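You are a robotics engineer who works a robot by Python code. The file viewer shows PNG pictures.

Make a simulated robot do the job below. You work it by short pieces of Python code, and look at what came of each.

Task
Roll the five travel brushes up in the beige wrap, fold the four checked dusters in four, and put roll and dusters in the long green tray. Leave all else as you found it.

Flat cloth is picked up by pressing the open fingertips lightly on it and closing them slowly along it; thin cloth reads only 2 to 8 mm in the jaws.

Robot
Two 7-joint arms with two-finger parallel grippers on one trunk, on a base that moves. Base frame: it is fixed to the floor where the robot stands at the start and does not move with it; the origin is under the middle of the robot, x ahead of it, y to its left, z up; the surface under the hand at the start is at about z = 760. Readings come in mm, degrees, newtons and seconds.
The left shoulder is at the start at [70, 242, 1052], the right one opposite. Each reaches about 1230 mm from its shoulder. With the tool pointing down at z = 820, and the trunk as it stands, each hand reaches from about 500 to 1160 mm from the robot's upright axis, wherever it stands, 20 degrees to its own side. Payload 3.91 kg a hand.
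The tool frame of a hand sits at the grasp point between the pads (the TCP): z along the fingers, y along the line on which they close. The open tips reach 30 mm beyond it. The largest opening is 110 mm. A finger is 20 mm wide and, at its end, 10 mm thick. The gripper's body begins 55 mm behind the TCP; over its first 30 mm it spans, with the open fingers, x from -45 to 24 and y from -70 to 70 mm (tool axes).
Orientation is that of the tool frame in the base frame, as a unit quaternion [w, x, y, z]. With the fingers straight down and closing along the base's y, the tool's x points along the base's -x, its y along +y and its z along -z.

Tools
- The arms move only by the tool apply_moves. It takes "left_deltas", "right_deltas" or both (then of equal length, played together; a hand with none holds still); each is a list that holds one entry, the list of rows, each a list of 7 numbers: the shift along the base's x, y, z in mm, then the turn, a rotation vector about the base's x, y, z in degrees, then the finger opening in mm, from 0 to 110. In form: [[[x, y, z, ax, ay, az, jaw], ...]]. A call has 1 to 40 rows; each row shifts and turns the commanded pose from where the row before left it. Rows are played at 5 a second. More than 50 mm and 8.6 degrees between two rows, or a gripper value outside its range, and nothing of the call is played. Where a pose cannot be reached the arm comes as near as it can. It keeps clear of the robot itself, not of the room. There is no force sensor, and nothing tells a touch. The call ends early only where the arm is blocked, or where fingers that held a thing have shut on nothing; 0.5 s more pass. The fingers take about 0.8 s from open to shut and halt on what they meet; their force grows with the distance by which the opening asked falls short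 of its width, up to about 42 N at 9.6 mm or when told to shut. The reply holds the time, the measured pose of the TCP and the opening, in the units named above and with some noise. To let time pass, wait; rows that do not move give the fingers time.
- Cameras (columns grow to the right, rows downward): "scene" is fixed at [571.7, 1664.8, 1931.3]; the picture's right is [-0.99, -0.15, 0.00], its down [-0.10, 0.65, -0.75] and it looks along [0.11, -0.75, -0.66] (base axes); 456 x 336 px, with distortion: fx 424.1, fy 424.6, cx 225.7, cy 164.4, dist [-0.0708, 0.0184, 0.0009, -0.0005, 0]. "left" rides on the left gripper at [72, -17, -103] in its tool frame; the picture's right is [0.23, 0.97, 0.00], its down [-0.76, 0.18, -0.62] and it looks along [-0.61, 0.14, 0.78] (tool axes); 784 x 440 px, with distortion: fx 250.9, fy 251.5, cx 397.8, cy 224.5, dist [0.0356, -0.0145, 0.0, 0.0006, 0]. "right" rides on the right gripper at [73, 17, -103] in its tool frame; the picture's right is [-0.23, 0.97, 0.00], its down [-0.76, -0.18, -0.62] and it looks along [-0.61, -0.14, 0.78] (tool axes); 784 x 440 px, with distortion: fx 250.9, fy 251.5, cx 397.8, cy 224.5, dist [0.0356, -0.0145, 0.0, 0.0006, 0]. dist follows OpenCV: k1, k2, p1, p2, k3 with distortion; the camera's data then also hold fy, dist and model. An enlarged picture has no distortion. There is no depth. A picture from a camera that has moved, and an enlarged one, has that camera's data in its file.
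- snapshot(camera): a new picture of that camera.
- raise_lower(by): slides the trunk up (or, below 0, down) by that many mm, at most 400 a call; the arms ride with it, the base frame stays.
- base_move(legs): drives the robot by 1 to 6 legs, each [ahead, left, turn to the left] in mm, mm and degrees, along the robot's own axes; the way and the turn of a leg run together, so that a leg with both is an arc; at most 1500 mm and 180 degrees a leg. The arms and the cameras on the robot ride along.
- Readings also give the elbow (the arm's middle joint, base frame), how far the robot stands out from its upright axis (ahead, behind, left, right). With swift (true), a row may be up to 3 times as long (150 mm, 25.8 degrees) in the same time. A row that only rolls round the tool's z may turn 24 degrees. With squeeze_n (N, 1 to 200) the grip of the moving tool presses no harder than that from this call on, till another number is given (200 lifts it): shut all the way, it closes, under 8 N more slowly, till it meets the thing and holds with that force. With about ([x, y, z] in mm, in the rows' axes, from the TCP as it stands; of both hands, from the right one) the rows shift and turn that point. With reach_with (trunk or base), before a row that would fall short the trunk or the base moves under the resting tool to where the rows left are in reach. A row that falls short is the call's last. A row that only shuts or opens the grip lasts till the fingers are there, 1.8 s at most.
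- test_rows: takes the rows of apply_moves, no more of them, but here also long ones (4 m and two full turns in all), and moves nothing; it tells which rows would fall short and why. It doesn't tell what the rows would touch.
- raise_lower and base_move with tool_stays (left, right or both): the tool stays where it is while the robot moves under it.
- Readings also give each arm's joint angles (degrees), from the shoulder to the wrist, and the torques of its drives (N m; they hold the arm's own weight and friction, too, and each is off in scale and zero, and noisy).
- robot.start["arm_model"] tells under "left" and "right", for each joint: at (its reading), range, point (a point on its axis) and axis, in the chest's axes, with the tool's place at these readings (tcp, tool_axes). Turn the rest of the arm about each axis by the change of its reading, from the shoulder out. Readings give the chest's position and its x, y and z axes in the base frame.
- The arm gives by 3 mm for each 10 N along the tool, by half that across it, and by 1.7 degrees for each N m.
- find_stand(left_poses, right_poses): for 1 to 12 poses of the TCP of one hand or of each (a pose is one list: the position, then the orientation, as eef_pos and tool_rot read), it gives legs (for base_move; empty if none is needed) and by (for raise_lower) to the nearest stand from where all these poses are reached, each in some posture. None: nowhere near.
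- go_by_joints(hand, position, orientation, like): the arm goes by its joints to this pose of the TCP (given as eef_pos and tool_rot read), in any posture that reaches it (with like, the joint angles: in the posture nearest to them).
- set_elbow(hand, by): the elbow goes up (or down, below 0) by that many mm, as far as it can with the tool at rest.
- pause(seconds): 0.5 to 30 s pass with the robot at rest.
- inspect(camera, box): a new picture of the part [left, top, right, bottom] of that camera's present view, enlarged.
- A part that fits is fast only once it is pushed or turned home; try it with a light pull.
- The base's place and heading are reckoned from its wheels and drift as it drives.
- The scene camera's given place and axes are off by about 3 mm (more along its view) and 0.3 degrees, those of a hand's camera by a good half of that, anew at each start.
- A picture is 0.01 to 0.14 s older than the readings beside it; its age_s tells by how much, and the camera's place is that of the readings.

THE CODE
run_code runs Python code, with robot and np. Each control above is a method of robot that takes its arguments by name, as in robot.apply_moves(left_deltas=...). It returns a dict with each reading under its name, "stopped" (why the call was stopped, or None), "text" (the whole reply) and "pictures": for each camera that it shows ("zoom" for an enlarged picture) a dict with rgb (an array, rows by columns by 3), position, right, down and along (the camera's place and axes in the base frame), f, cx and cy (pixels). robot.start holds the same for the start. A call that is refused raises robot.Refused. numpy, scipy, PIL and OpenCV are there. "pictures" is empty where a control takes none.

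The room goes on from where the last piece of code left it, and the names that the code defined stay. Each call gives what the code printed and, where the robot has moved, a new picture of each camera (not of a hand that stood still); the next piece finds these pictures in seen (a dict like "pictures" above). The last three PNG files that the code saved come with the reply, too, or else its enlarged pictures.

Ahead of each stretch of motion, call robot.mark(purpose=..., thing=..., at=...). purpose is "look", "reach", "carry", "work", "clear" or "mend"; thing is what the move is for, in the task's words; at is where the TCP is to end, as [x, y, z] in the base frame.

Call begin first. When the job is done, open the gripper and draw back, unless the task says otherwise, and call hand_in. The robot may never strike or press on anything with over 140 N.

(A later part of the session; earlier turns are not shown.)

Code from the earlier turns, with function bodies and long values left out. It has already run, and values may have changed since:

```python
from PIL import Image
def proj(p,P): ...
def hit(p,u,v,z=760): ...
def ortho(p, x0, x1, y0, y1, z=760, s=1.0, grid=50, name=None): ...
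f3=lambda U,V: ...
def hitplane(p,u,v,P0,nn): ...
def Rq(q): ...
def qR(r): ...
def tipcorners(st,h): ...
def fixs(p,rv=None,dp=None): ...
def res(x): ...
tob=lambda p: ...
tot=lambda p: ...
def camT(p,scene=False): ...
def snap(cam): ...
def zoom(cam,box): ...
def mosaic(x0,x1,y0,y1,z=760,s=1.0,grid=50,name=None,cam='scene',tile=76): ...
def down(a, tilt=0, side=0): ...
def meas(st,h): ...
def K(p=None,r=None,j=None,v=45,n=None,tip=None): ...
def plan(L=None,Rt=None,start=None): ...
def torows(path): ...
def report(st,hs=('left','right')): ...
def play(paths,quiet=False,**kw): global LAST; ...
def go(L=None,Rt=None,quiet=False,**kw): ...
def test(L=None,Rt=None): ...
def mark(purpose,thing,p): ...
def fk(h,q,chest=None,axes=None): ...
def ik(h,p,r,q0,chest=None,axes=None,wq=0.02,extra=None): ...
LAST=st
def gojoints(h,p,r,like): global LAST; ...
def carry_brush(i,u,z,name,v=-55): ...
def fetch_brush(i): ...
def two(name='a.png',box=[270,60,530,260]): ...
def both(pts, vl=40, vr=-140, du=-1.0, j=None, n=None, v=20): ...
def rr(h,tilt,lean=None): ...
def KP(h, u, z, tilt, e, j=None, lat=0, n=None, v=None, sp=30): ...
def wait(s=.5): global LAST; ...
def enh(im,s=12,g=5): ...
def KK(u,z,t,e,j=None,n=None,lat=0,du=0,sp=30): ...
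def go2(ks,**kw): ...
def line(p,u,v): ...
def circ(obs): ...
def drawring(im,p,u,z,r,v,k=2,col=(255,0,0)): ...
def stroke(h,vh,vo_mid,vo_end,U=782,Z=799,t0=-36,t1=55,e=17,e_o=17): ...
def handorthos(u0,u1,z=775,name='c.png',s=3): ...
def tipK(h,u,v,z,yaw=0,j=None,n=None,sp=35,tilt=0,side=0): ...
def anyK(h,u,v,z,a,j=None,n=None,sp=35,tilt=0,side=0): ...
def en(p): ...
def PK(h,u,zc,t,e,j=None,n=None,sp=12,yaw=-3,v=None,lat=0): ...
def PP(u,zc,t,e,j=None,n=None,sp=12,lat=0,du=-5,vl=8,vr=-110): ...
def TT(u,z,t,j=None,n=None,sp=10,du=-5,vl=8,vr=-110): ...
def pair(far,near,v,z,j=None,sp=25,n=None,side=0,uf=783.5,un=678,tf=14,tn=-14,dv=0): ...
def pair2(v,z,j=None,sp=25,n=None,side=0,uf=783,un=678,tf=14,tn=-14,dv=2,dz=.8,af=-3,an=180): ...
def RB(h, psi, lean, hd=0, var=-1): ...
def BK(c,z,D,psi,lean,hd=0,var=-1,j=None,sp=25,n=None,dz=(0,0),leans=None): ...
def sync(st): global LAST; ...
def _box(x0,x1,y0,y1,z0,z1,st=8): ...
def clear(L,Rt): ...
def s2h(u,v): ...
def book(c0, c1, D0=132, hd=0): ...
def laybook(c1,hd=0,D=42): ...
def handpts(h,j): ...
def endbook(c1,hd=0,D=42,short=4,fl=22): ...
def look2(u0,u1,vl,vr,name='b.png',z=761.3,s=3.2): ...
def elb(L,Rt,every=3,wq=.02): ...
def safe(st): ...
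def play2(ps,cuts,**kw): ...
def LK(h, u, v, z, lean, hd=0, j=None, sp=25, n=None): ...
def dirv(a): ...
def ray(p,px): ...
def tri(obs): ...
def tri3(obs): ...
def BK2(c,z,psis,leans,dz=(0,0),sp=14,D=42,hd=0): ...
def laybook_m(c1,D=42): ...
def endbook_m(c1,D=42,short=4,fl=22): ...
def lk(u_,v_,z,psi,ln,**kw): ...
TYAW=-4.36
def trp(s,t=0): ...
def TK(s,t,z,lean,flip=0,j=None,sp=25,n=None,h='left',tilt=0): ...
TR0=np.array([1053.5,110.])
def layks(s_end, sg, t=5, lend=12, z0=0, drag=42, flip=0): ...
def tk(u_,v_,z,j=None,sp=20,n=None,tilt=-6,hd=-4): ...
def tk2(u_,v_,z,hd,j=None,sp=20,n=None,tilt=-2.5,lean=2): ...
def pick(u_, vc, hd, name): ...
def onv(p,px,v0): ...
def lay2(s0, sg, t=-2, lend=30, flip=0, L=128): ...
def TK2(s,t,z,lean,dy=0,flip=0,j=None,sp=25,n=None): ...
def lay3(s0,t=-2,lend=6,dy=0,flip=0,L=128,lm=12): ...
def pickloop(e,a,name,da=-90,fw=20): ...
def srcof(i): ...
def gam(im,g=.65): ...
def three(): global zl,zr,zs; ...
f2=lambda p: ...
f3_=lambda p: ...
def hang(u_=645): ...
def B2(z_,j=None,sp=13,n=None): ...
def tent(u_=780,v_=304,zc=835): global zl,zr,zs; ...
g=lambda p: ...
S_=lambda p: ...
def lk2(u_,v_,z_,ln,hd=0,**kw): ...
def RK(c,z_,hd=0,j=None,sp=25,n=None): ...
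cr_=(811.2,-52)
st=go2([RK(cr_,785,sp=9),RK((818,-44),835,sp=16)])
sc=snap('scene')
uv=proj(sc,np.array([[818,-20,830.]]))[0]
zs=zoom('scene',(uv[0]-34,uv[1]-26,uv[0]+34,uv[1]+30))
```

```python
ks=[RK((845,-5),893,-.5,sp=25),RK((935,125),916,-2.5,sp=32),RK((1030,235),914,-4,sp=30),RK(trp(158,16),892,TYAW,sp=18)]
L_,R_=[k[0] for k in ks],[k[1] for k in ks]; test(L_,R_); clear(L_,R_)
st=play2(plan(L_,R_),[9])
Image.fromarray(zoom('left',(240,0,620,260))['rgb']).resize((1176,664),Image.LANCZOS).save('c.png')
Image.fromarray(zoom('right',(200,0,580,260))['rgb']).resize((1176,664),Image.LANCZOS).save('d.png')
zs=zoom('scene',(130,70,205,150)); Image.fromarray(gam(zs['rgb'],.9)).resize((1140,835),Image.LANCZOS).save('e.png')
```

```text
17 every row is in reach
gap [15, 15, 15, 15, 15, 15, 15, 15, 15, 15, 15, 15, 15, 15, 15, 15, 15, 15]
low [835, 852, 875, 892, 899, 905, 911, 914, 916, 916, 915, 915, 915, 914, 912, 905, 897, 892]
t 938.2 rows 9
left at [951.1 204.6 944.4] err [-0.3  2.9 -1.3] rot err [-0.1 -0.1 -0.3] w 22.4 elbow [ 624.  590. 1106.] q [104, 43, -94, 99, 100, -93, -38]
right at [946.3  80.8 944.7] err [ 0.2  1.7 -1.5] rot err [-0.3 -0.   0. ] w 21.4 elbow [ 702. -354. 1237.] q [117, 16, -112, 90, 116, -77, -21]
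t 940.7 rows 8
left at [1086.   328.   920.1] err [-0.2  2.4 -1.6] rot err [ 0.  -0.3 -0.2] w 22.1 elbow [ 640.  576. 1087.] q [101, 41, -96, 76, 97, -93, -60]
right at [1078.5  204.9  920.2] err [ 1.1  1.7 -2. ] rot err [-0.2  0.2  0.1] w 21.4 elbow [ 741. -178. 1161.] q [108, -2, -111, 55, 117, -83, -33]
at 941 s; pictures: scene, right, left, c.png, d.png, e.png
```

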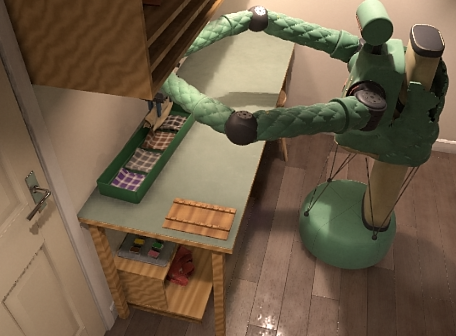

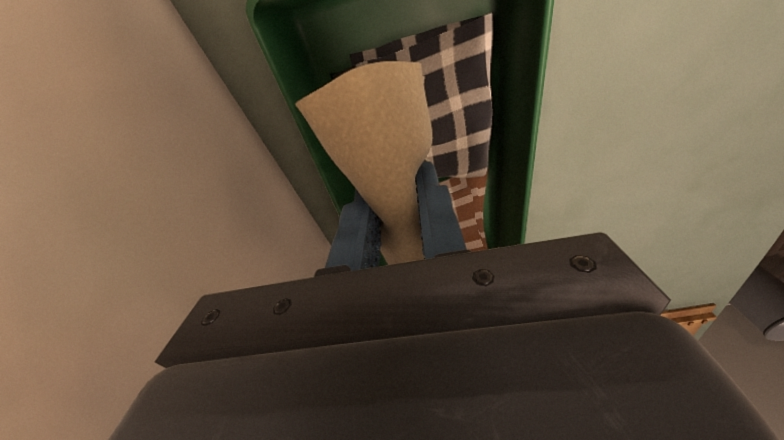

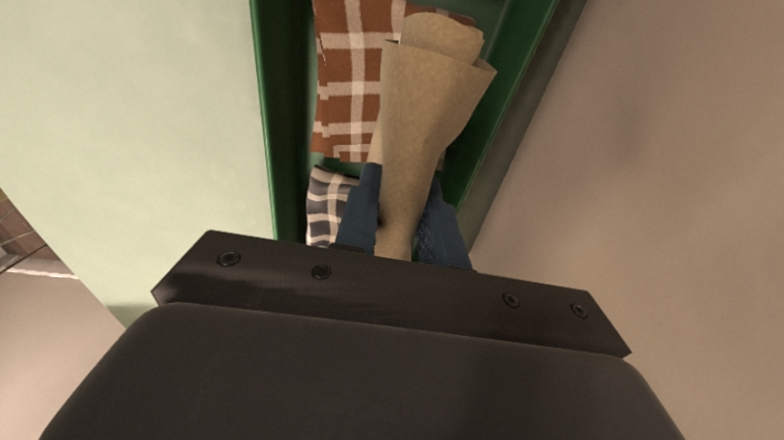

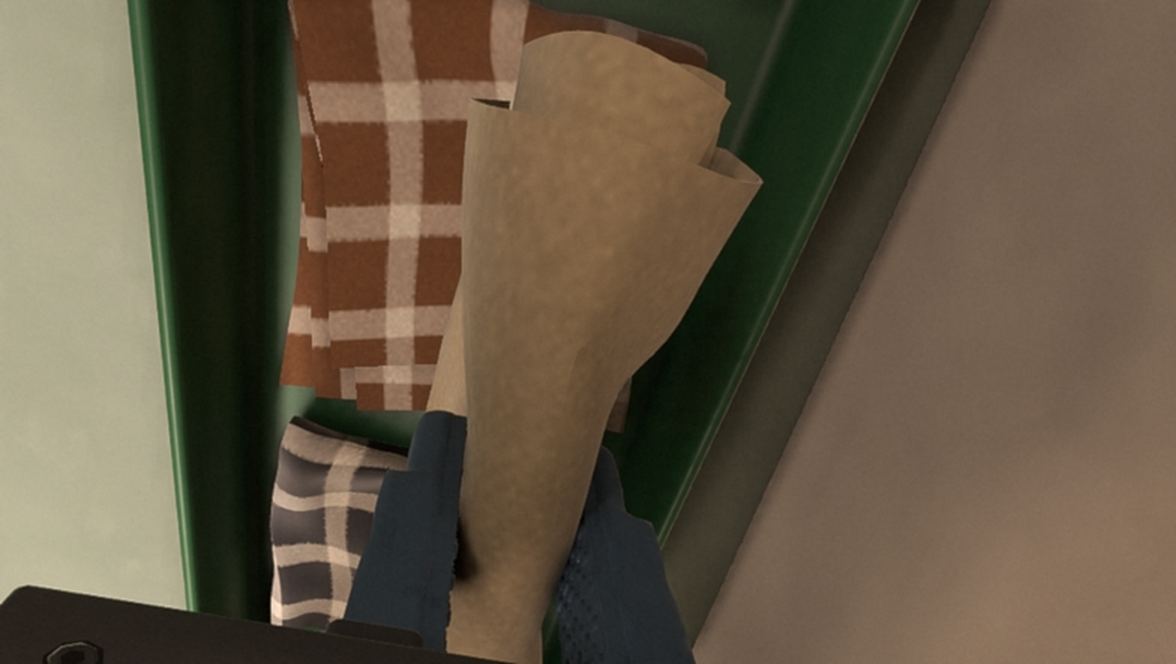

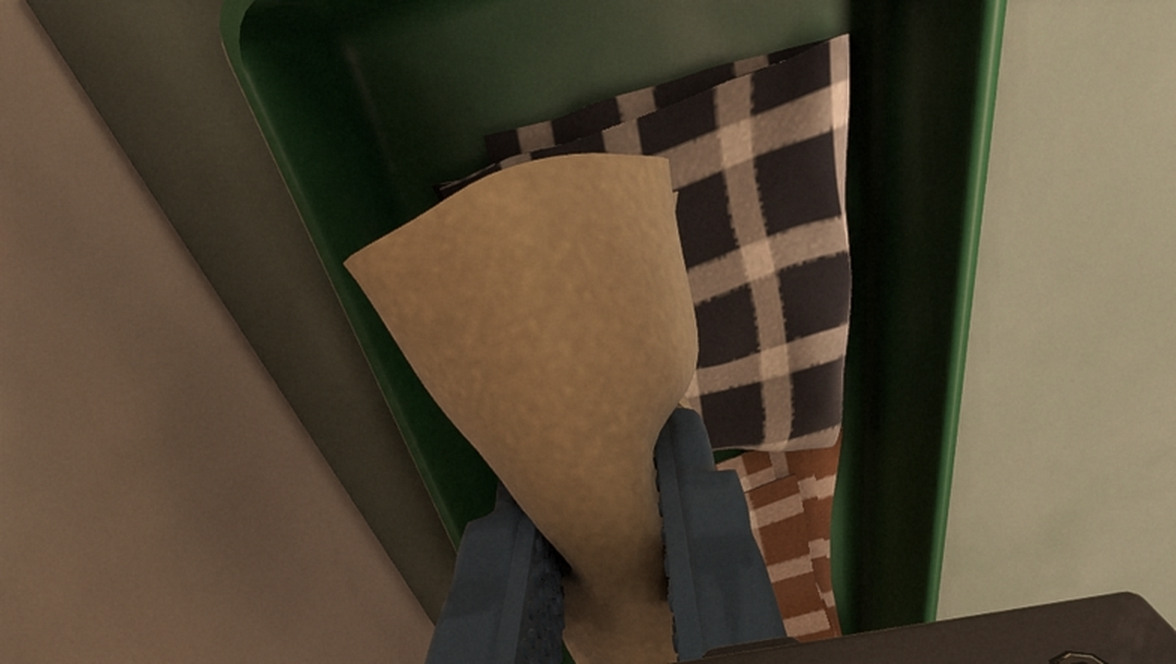

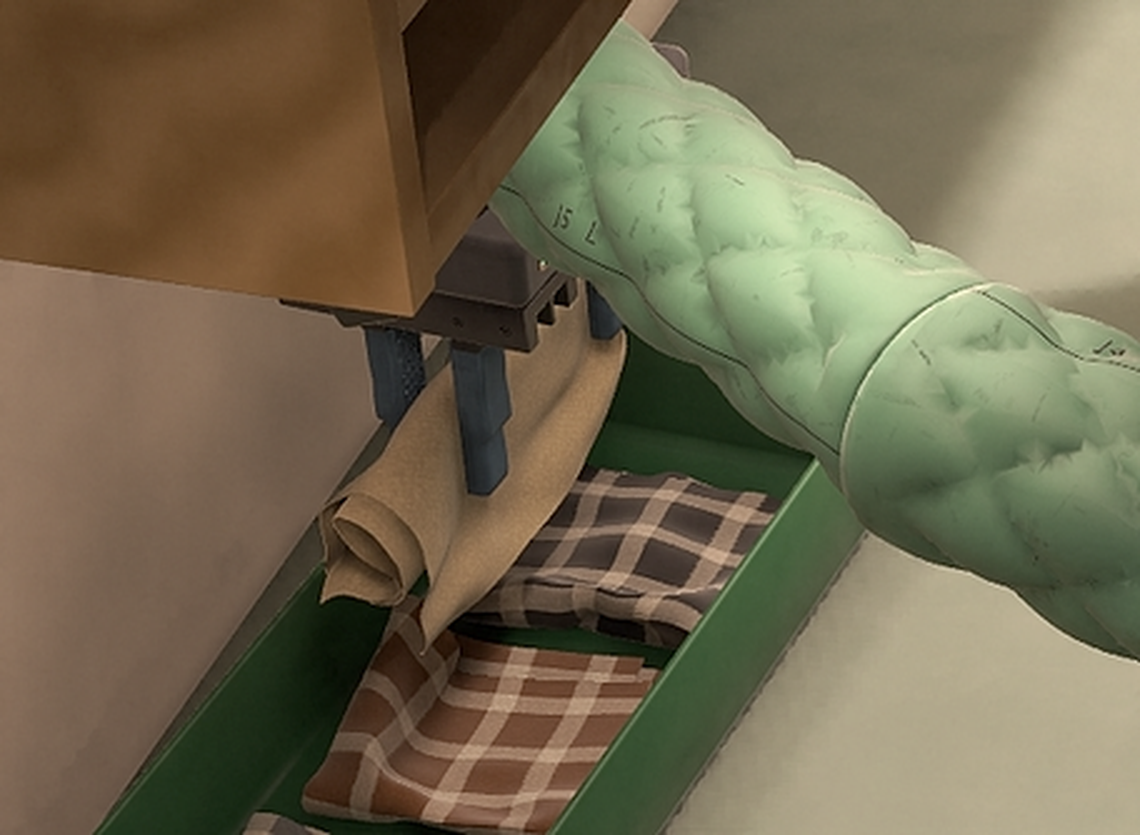

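```python
zl=zoom('left',(240,0,620,260)); zr=zoom('right',(200,0,580,260))
zs=zoom('scene',(140,95,180,138)); Image.fromarray(gam(zs['rgb'],.9)).resize((1368,1002),Image.LANCZOS).save('e.png')
zs0=zoom('scene',(130,70,205,150))
def st_(P):
    w=np.array([-np.sin(np.radians(TYAW)),np.cos(np.radians(TYAW))]); n=np.array([w[1],-w[0]]); d=P[:2]-TR0; return np.array([d@w,d@n,P[2]]).round()
def ont(p,px,t0):
    w=np.array([-np.sin(np.radians(TYAW)),np.cos(np.radians(TYAW))]); n=np.r_[w[1],-w[0],0]; d=ray(p,*px); o=p['position']
    return o+d*((np.r_[TR0,0]@n+t0)-o@n)/(d@n)
for px in ((422,652),(470,603),(520,555),(570,488),(610,400)):
    print(px,[ (st_(ont(zs0,S_(px),t0)).tolist(),(proj(zl,ont(zs0,S_(px),t0))*1.5).round().tolist()) for t0 in (-10,0,10)])
```

```text
(422, 652) [([305.0, -10.0, 867.0], [468.0, -61.0]), ([289.0, 0.0, 852.0], [503.0, 71.0]), ([272.0, 10.0, 838.0], [529.0, 165.0])]
(470, 603) [([262.0, -10.0, 861.0], [433.0, 207.0]), ([245.0, 0.0, 847.0], [466.0, 280.0]), ([228.0, 10.0, 833.0], [491.0, 336.0])]
(520, 555) [([216.0, -10.0, 854.0], [409.0, 389.0]), ([199.0, 0.0, 840.0], [439.0, 431.0]), ([181.0, 10.0, 825.0], [463.0, 464.0])]
(570, 488) [([166.0, -10.0, 855.0], [388.0, 538.0]), ([148.0, 0.0, 841.0], [416.0, 561.0]), ([129.0, 10.0, 826.0], [439.0, 580.0])]
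(610, 400) [([122.0, -10.0, 872.0], [366.0, 672.0]), ([103.0, 0.0, 857.0], [395.0, 682.0]), ([84.0, 10.0, 843.0], [418.0, 690.0])]
at 941 s; pictures: e.png
```

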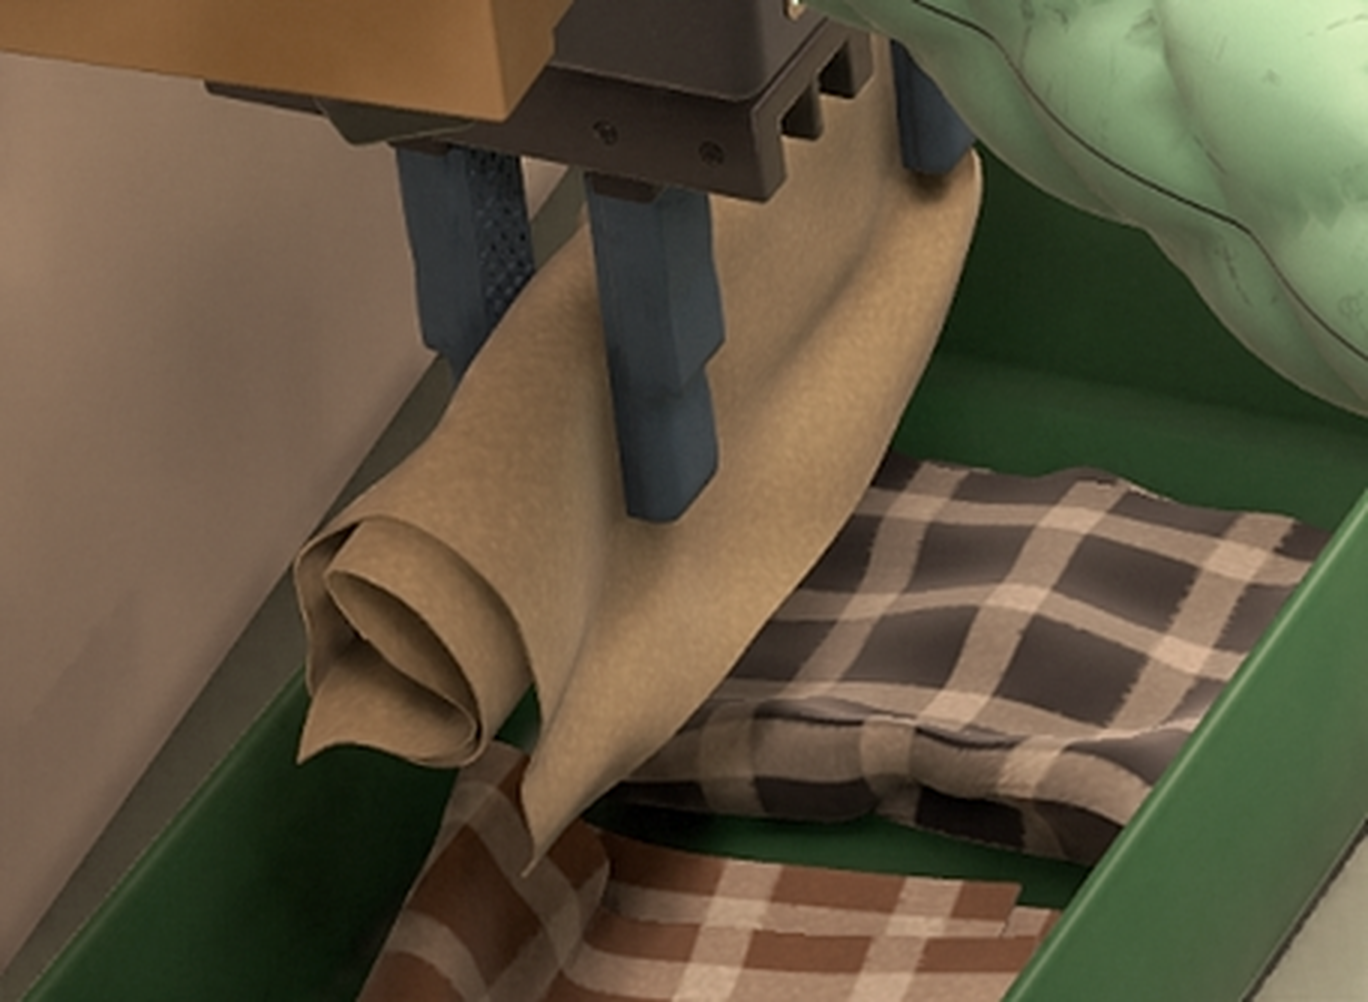

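```python
ks=[RK(trp(158,28),855,TYAW,sp=14),RK(trp(158,27),829,TYAW,sp=10),RK(trp(158,10),812,TYAW,sp=10),RK(trp(158,-8),796,TYAW,sp=10),RK(trp(158,-17),781,TYAW,sp=7)]
L_,R_=[k[0] for k in ks],[k[1] for k in ks]; test(L_,R_)
mark('carry','roll',(*trp(220,-17),811))
ps=plan(L_,R_); print([st_(p[0]).tolist() for p in ps['left']])
st=play({h:p[:11] for h,p in ps.items()}); safe(st)
def rollpics():
    global zl,zr,zs
    zl=zoom('left',(240,0,620,260)); Image.fromarray(zl['rgb']).resize((1176,664),Image.LANCZOS).save('c.png')
    zr=zoom('right',(200,0,580,260)); Image.fromarray(zr['rgb']).resize((1176,664),Image.LANCZOS).save('d.png')
    zs=zoom('scene',(140,100,190,150)); Image.fromarray(gam(zs['rgb'],.9)).resize((1368,1002),Image.LANCZOS).save('e.png')
rollpics()
```

```text
13 every row is in reach
[[217.0, 16.0, 922.0], [217.0, 21.0, 910.0], [217.0, 26.0, 896.0], [217.0, 28.0, 883.0], [217.0, 28.0, 872.0], [217.0, 28.0, 863.0], [217.0, 26.0, 855.0], [217.0, 18.0, 848.0], [217.0, 10.0, 842.0], [217.0, 2.0, 835.0], [217.0, -5.0, 828.0], [217.0, -10.0, 822.0], [217.0, -14.0, 815.0], [217.0, -17.0, 811.0]]
t 943.5 rows 10
left at [1064.2  328.7  827.4] err [-0.5  1.5 -1. ] rot err [ 0.  -0.3 -0.2] w 22.1 elbow [ 630.  595. 1046.] q [96, 44, -97, 82, 94, -87, -58]
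right at [1056.3  205.7  827.8] err [ 0.3  0.9 -1.1] rot err [-0.2  0.2  0.1] w 21.1 elbow [ 751. -191. 1126.] q [104, -1, -114, 61, 114, -77, -28]
at 943 s; pictures: scene, right, left, c.png, d.png, e.png
```

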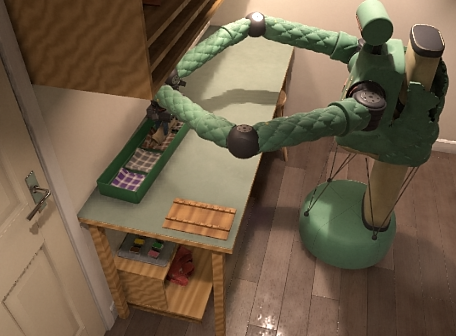

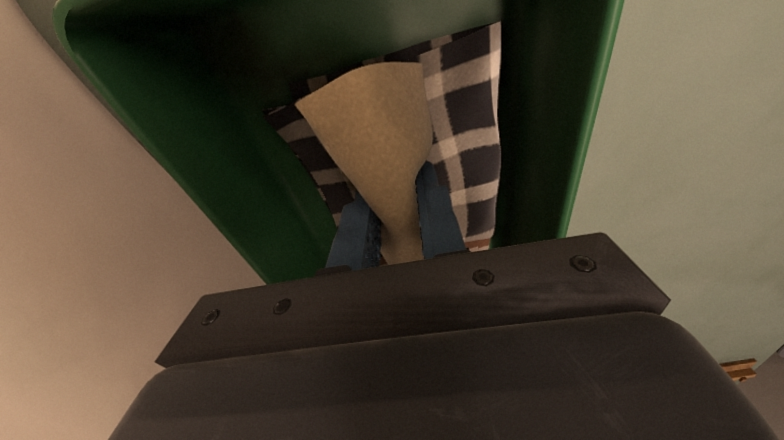

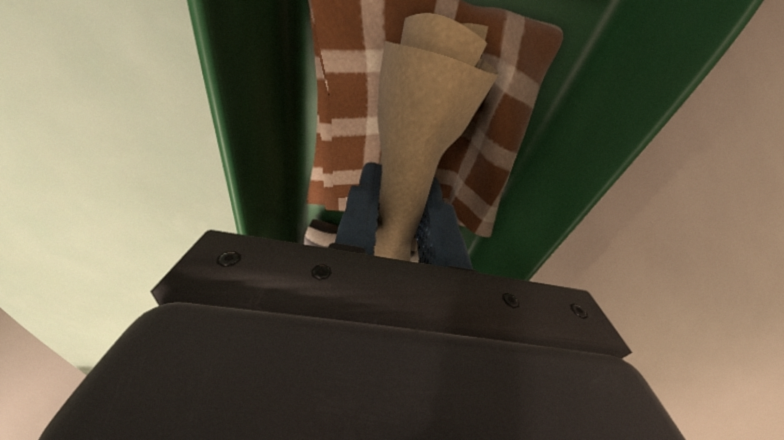

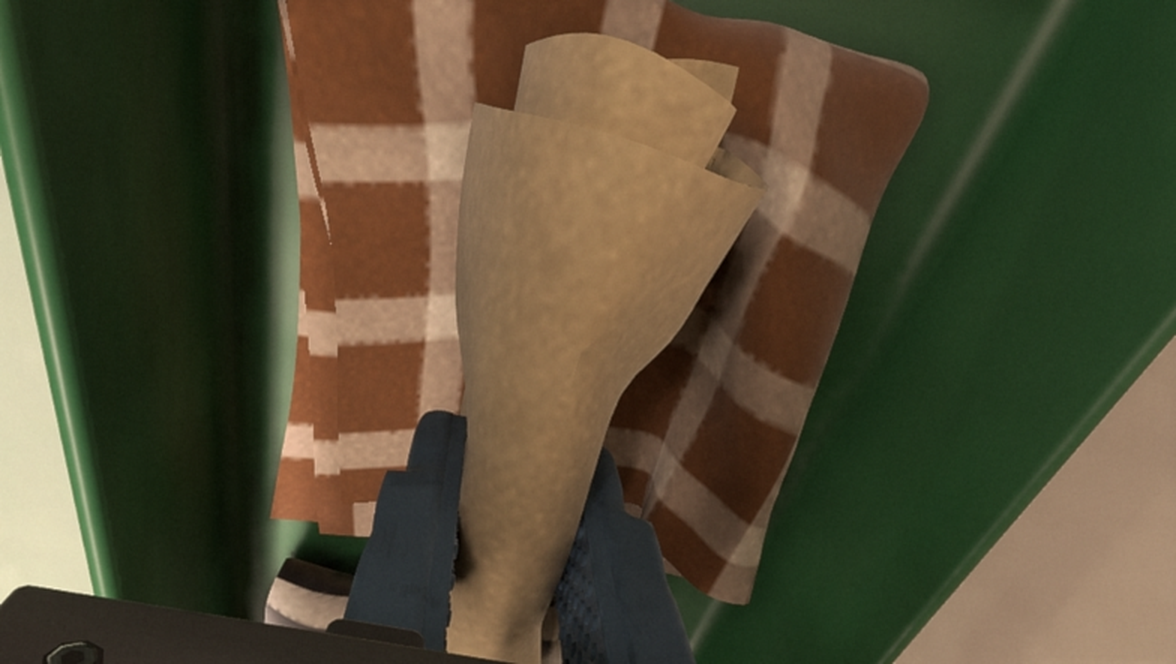

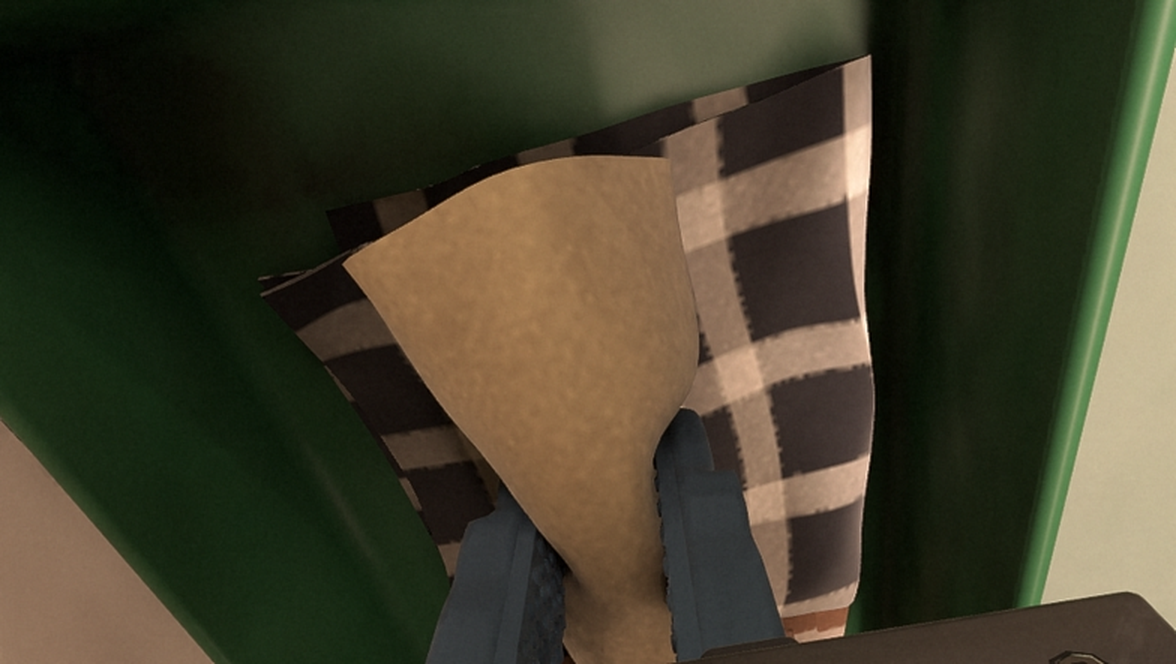

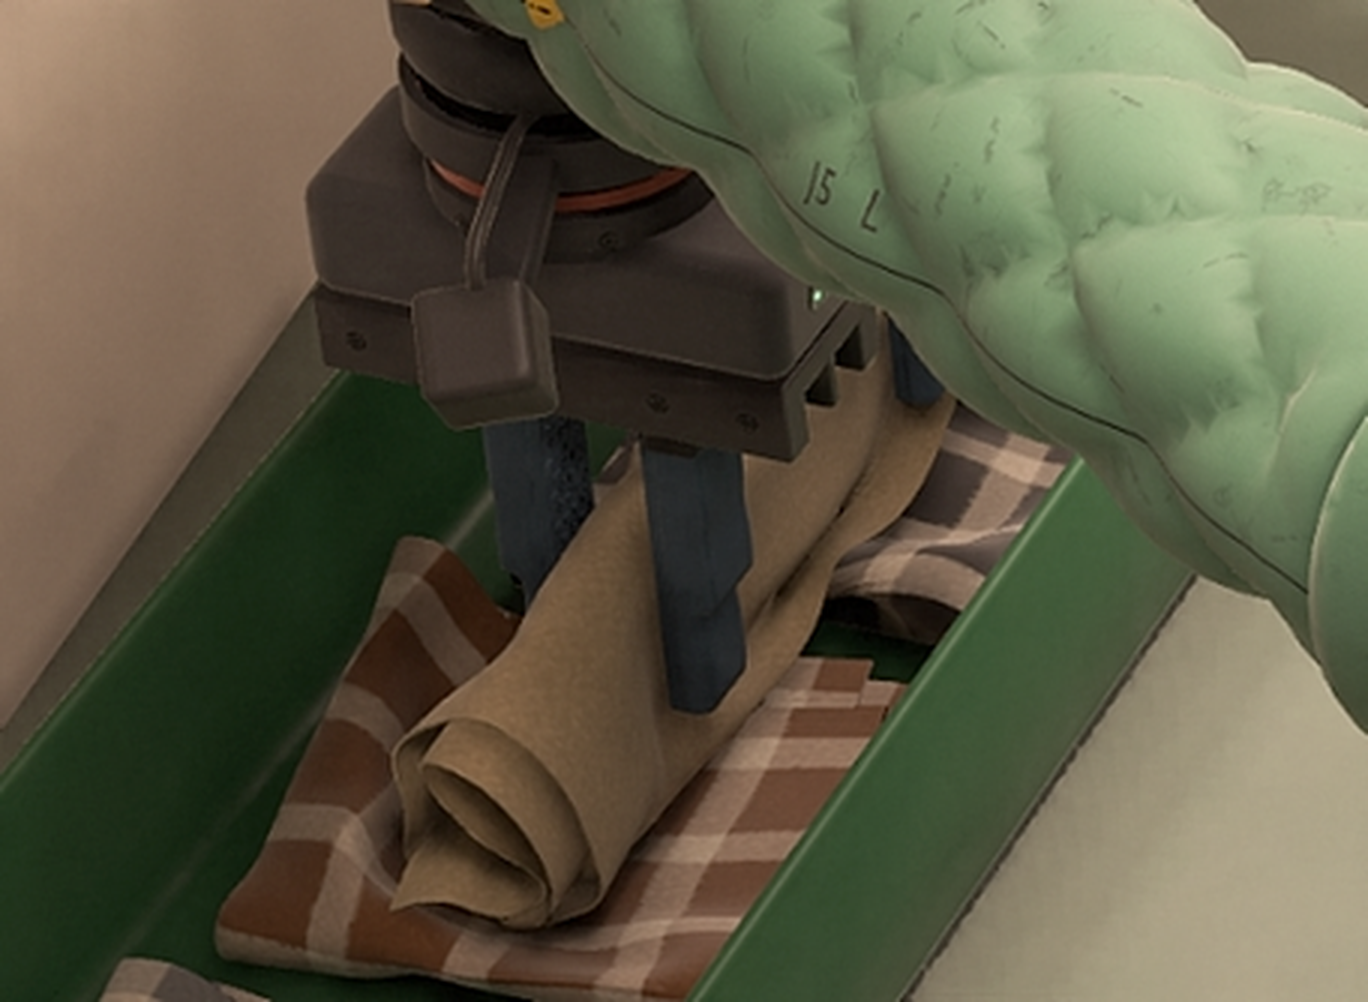

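```python
st=play({h:p[10:] for h,p in ps.items()}); safe(st)
mark('clear','roll',(*trp(220,-10),880))
st=go2([RK(trp(158,-10),781,TYAW,j=62,n=7)]); safe(st)
rollpics()
```

```text
t 944.4 rows 3
left at [1052.6  330.   810. ] err [-0.7  2.  -0.7] rot err [-0.2 -0.3 -0.2] w 22.1 elbow [ 624.  603. 1037.] q [95, 45, -97, 84, 93, -86, -57]
right at [1044.9  207.   810.6] err [ 0.3  1.3 -0.6] rot err [-0.2  0.2  0.1] w 21.1 elbow [ 752. -194. 1125.] q [104, -1, -115, 64, 114, -75, -27]
t 946.8 rows 7
left at [1060.1  329.3  810.4] err [-0.1  1.8 -0.3] rot err [ 0.1  0.1 -0.2] w 62.2 elbow [ 629.  597. 1040.] q [95, 44, -98, 82, 94, -86, -57]
right at [1052.   206.2  810.2] err [ 0.4  1.  -1. ] rot err [-0.3  0.2  0.1] w 62.2 elbow [ 752. -191. 1121.] q [104, -1, -115, 62, 114, -75, -28]
at 947 s; pictures: scene, right, left, c.png, d.png, e.png
```

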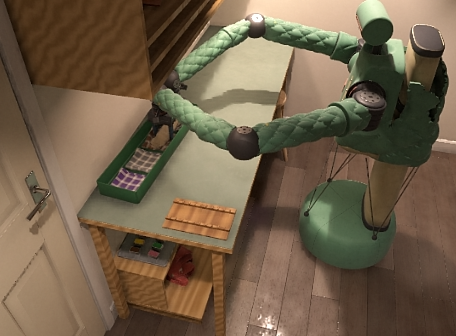

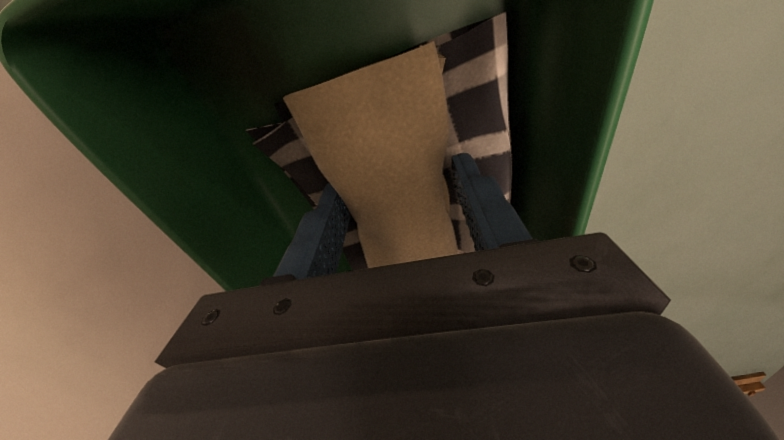

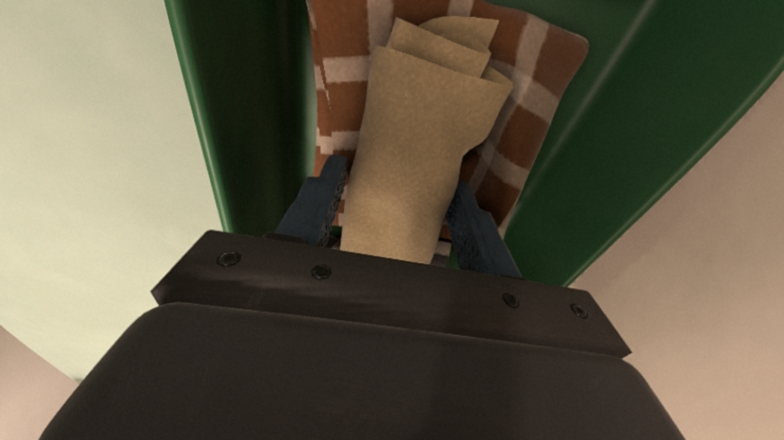

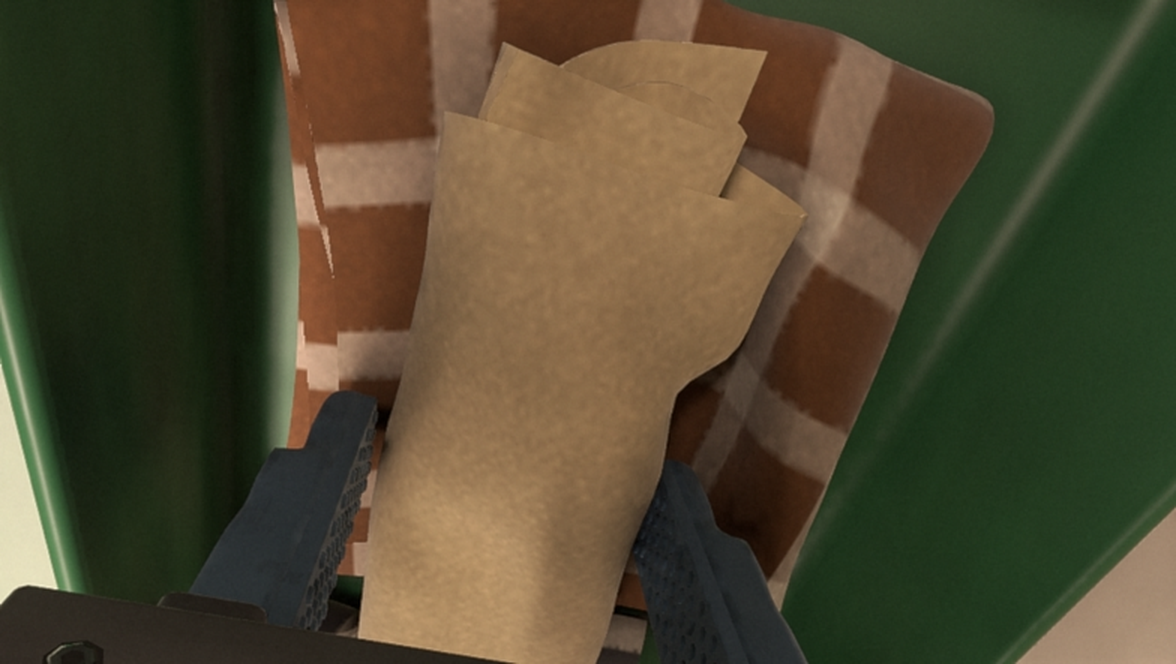

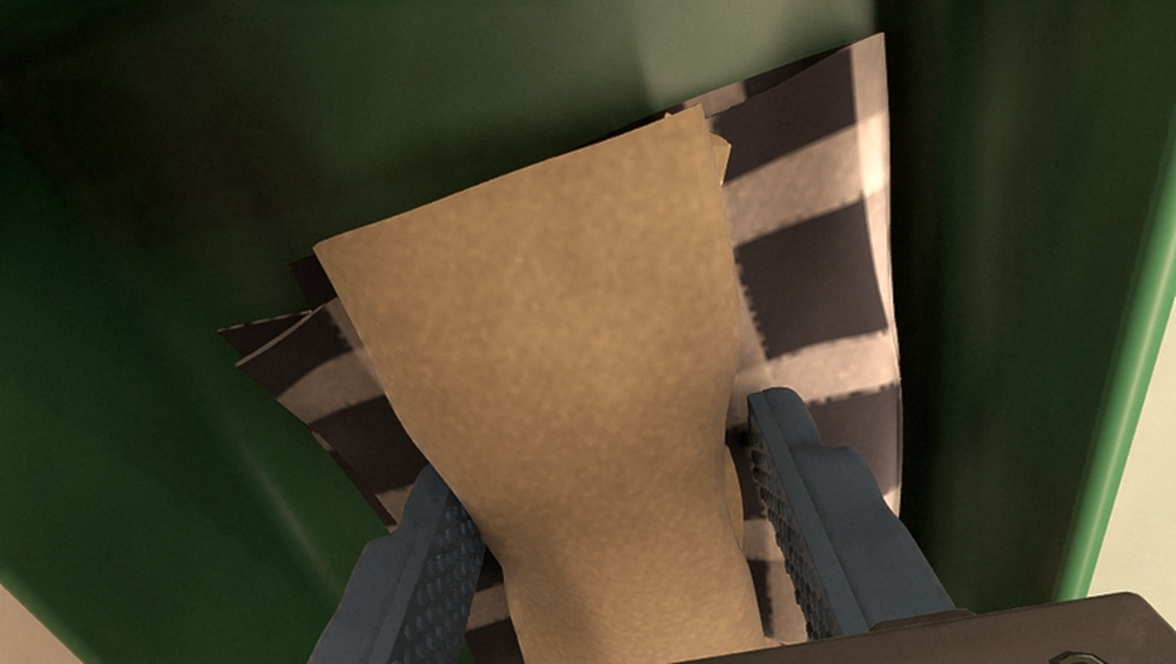

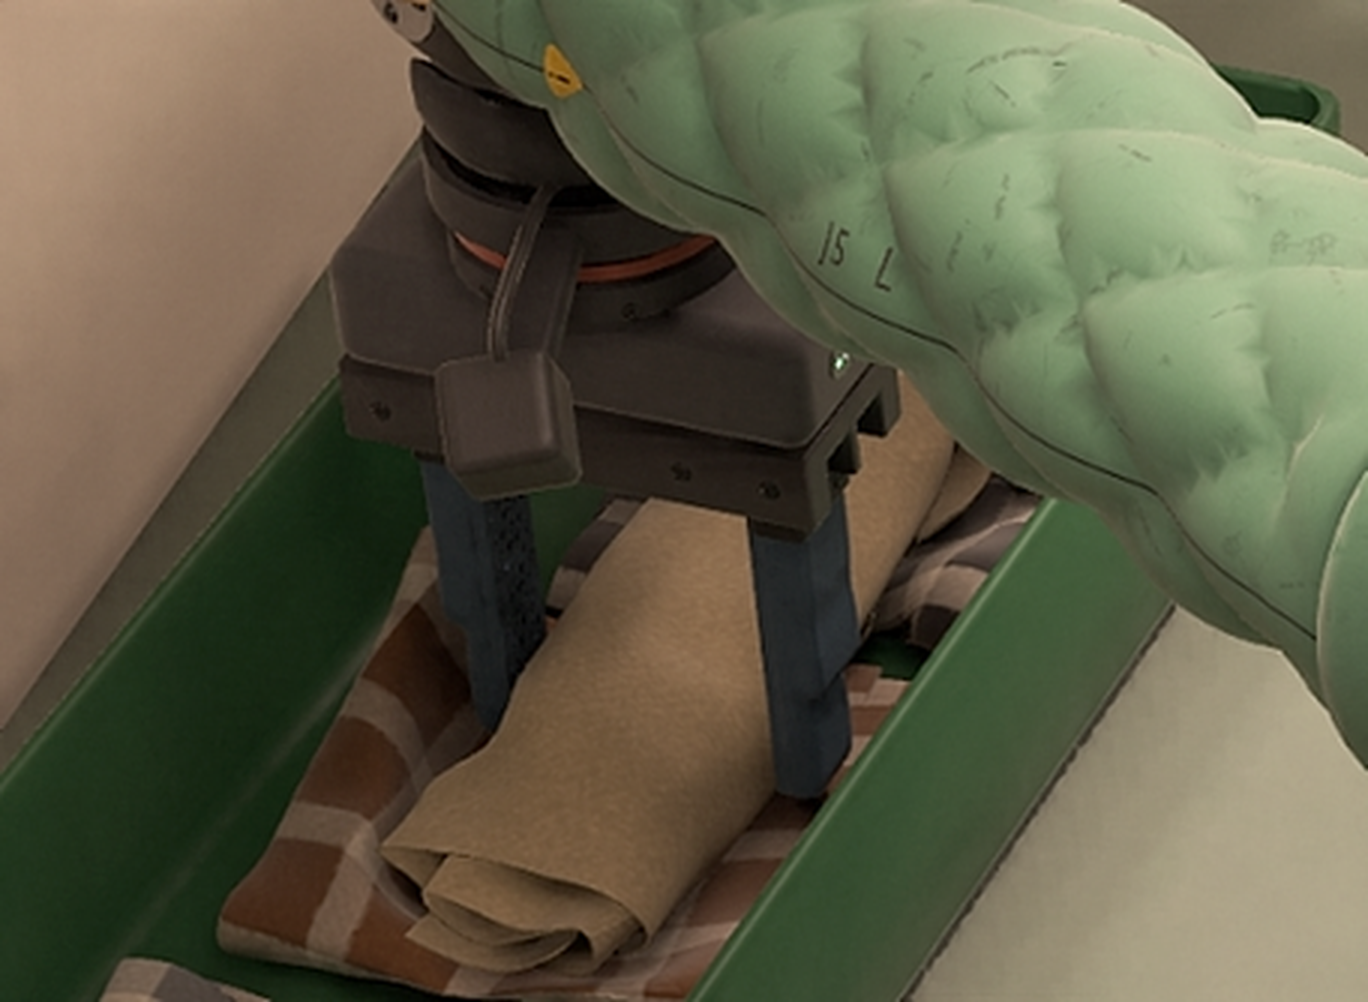

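```python
ks=[RK(trp(158,-4),784,TYAW,j=82,n=3),RK(trp(158,-4),825,TYAW,j=84,sp=16),BK(trp(158,-12),878,150,0,0,TYAW,j=84,sp=22)]
L_,R_=[k[0] for k in ks],[k[1] for k in ks]; test(L_,R_)
st=go(L_,R_,squeeze_n=200); safe(st)
a1=ortho(snap('left'),970,1170,260,560,z=778,s=2.6,grid=20); b1=ortho(snap('right'),970,1170,90,300,z=778,s=2.6,grid=20)
Image.fromarray(gam(np.hstack([a1,b1]),.8)).save('b.png')
zs=zoom('scene',(130,90,200,160)); Image.fromarray(gam(zs['rgb'],.9)).resize((1368,1002),Image.LANCZOS).save('e.png')
Image.fromarray(gam(zoom('right',(250,40,540,260))['rgb'],.8)).resize((1176,664),Image.LANCZOS).save('d.png')
```

```text
9 every row is in reach
t 949.1 rows 9
left at [1059.   342.6  907.6] err [-0.3  1.9 -0.1] rot err [ 0.  -0.2 -0.2] w 83.3 elbow [ 620.  600. 1081.] q [101, 44, -96, 81, 97, -92, -59]
right at [1049.8  193.6  906.8] err [ 1.3  1.2 -1.4] rot err [-0.   0.2 -0.4] w 83.0 elbow [ 740. -207. 1173.] q [109, 1, -112, 63, 117, -80, -28]
at 949 s; pictures: scene, right, left, b.png, e.png, d.png
```

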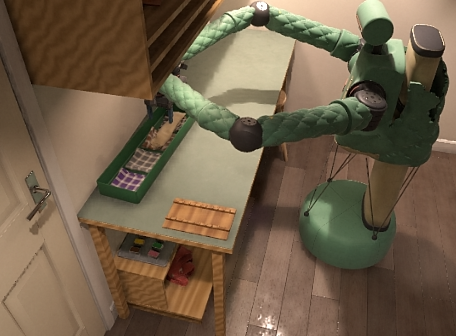

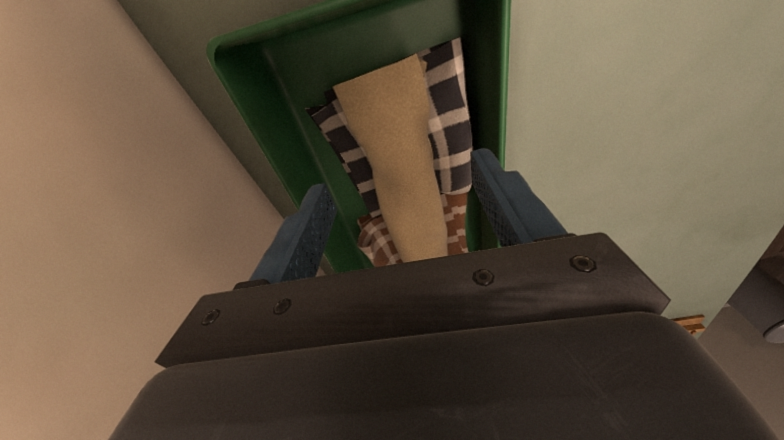

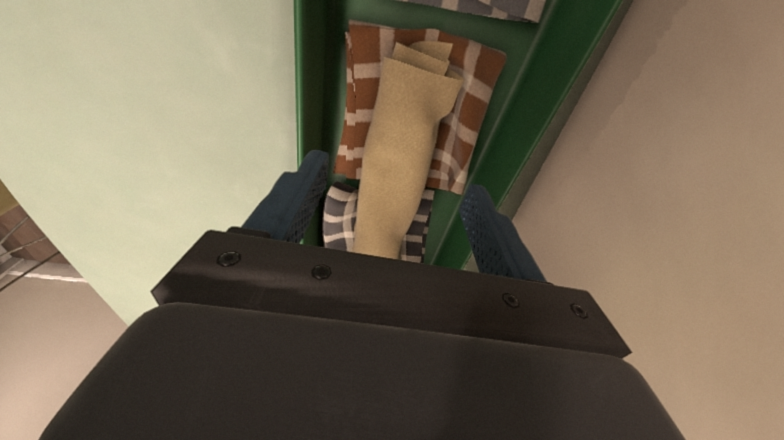

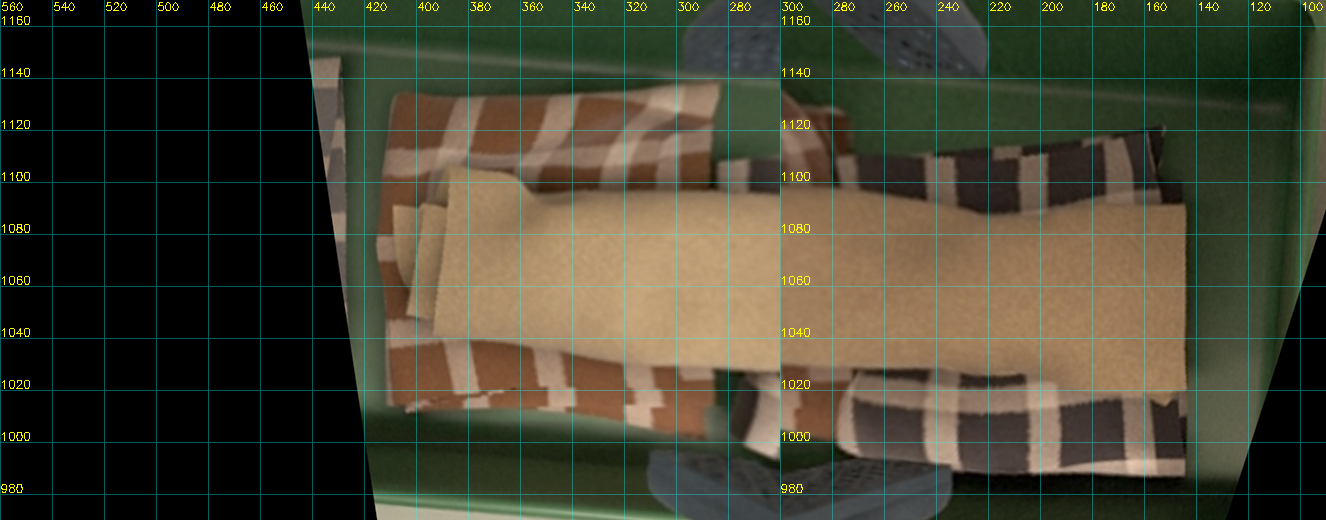

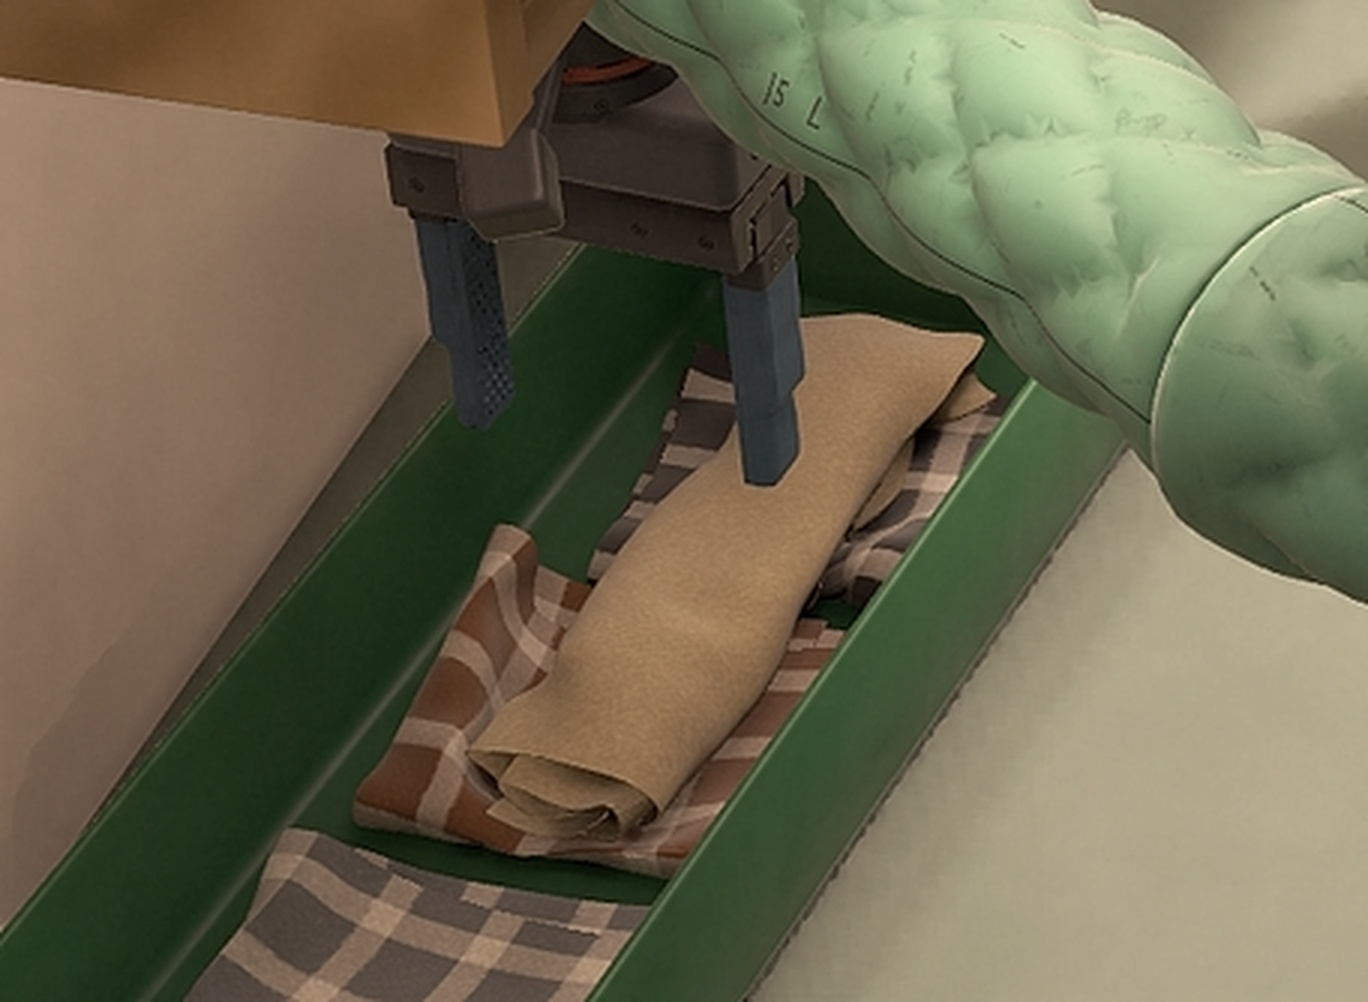

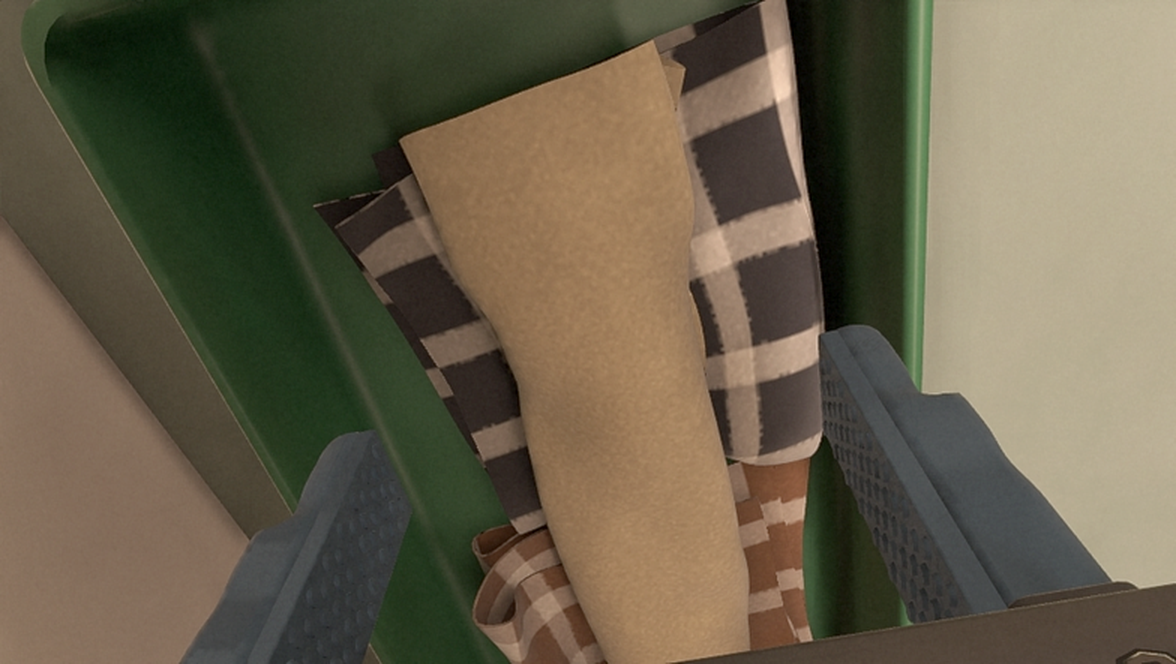

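```python
L_=[anyK('left',960,400,895,86,j=84,sp=40),anyK('left',800,450,905,88,j=84,sp=40)]
R_=[anyK('right',960,70,895,-92,j=84,sp=40),anyK('right',800,-110,905,-90,j=84,sp=40)]
test(L_,R_); elb(L_,R_,every=3)
mark('clear','long green tray',(800,450,935))
st=play2(plan(L_,R_),[5])
m=mosaic(620,1220,-300,860,z=772,s=1.15,grid=50,name='c.png')
zs=zoom('scene',(90,90,205,200)); Image.fromarray(gam(zs['rgb'],.9)).resize((1368,1002),Image.LANCZOS).save('e.png')
```

```text
10 every row is in reach
left 0 [1059.  341.  908.] elbow [ 629.  595. 1075.] wrist [1059.  341. 1098.] [100, 44, -96, 79, 97, -92, -60] 0.0
left 3 [984. 386. 922.] elbow [ 565.  657. 1077.] wrist [ 984.  386. 1112.] [102, 53, -96, 91, 97, -93, -57] 0.0
left 6 [899. 419. 929.] elbow [ 493.  708. 1071.] wrist [ 899.  419. 1119.] [104, 62, -96, 103, 98, -95, -54] 0.0
left 9 [817. 442. 934.] elbow [ 422.  743. 1060.] wrist [ 817.  442. 1124.] [106, 71, -95, 113, 98, -97, -51] 0.0
left 10 [800. 447. 935.] elbow [ 407.  749. 1057.] wrist [ 800.  447. 1125.] [106, 73, -95, 115, 99, -97, -50] 0.0
right 0 [1049.  192.  908.] elbow [ 745. -200. 1163.] wrist [1049.  192. 1098.] [109, 0, -112, 61, 117, -81, -30] 0.0
right 3 [983.  98. 922.] elbow [ 725. -321. 1206.] wrist [ 983.   98. 1112.] [114, 12, -113, 82, 116, -77, -25] 0.0
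right 6 [901.  -2. 930.] elbow [ 680. -437. 1232.] wrist [ 901.   -2. 1120.] [119, 25, -115, 100, 114, -75, -22] 0.0
right 9 [818. -92. 934.] elbow [ 619. -537. 1239.] wrist [ 818.  -92. 1124.] [123, 37, -116, 115, 112, -75, -20] 0.0
right 10 [ 801. -111.  935.] elbow [ 604. -558. 1237.] wrist [ 801. -111. 1125.] [124, 40, -117, 118, 112, -76, -20] 0.0
t 950.6 rows 5
left at [927.9 410.2 927. ] err [-0.8  1.1 -0.3] rot err [ 0.  -0.5 -0.5] w 83.3 elbow [ 510.  696. 1075.] q [104, 60, -95, 100, 97, -95, -55]
right at [930.8  33.3 927. ] err [ 0.1  1.1 -0.8] rot err [-0.1 -0.1 -0.1] w 83.0 elbow [ 692. -401. 1232.] q [118, 21, -114, 95, 114, -76, -22]
t 952.3 rows 5
left at [799.9 448.9 933.6] err [-0.1  1.5 -1.1] rot err [-0.2 -0.2 -0.1] w 83.3 elbow [ 399.  752. 1058.] q [106, 73, -95, 116, 98, -97, -50]
right at [ 801.  -110.2  934.6] err [ 0.3  1.1 -0.6] rot err [-0.3 -0.  -0.4] w 83.0 elbow [ 596. -559. 1241.] q [125, 40, -117, 119, 111, -76, -19]
at 952 s; pictures: scene, right, left, c.png, e.png
```

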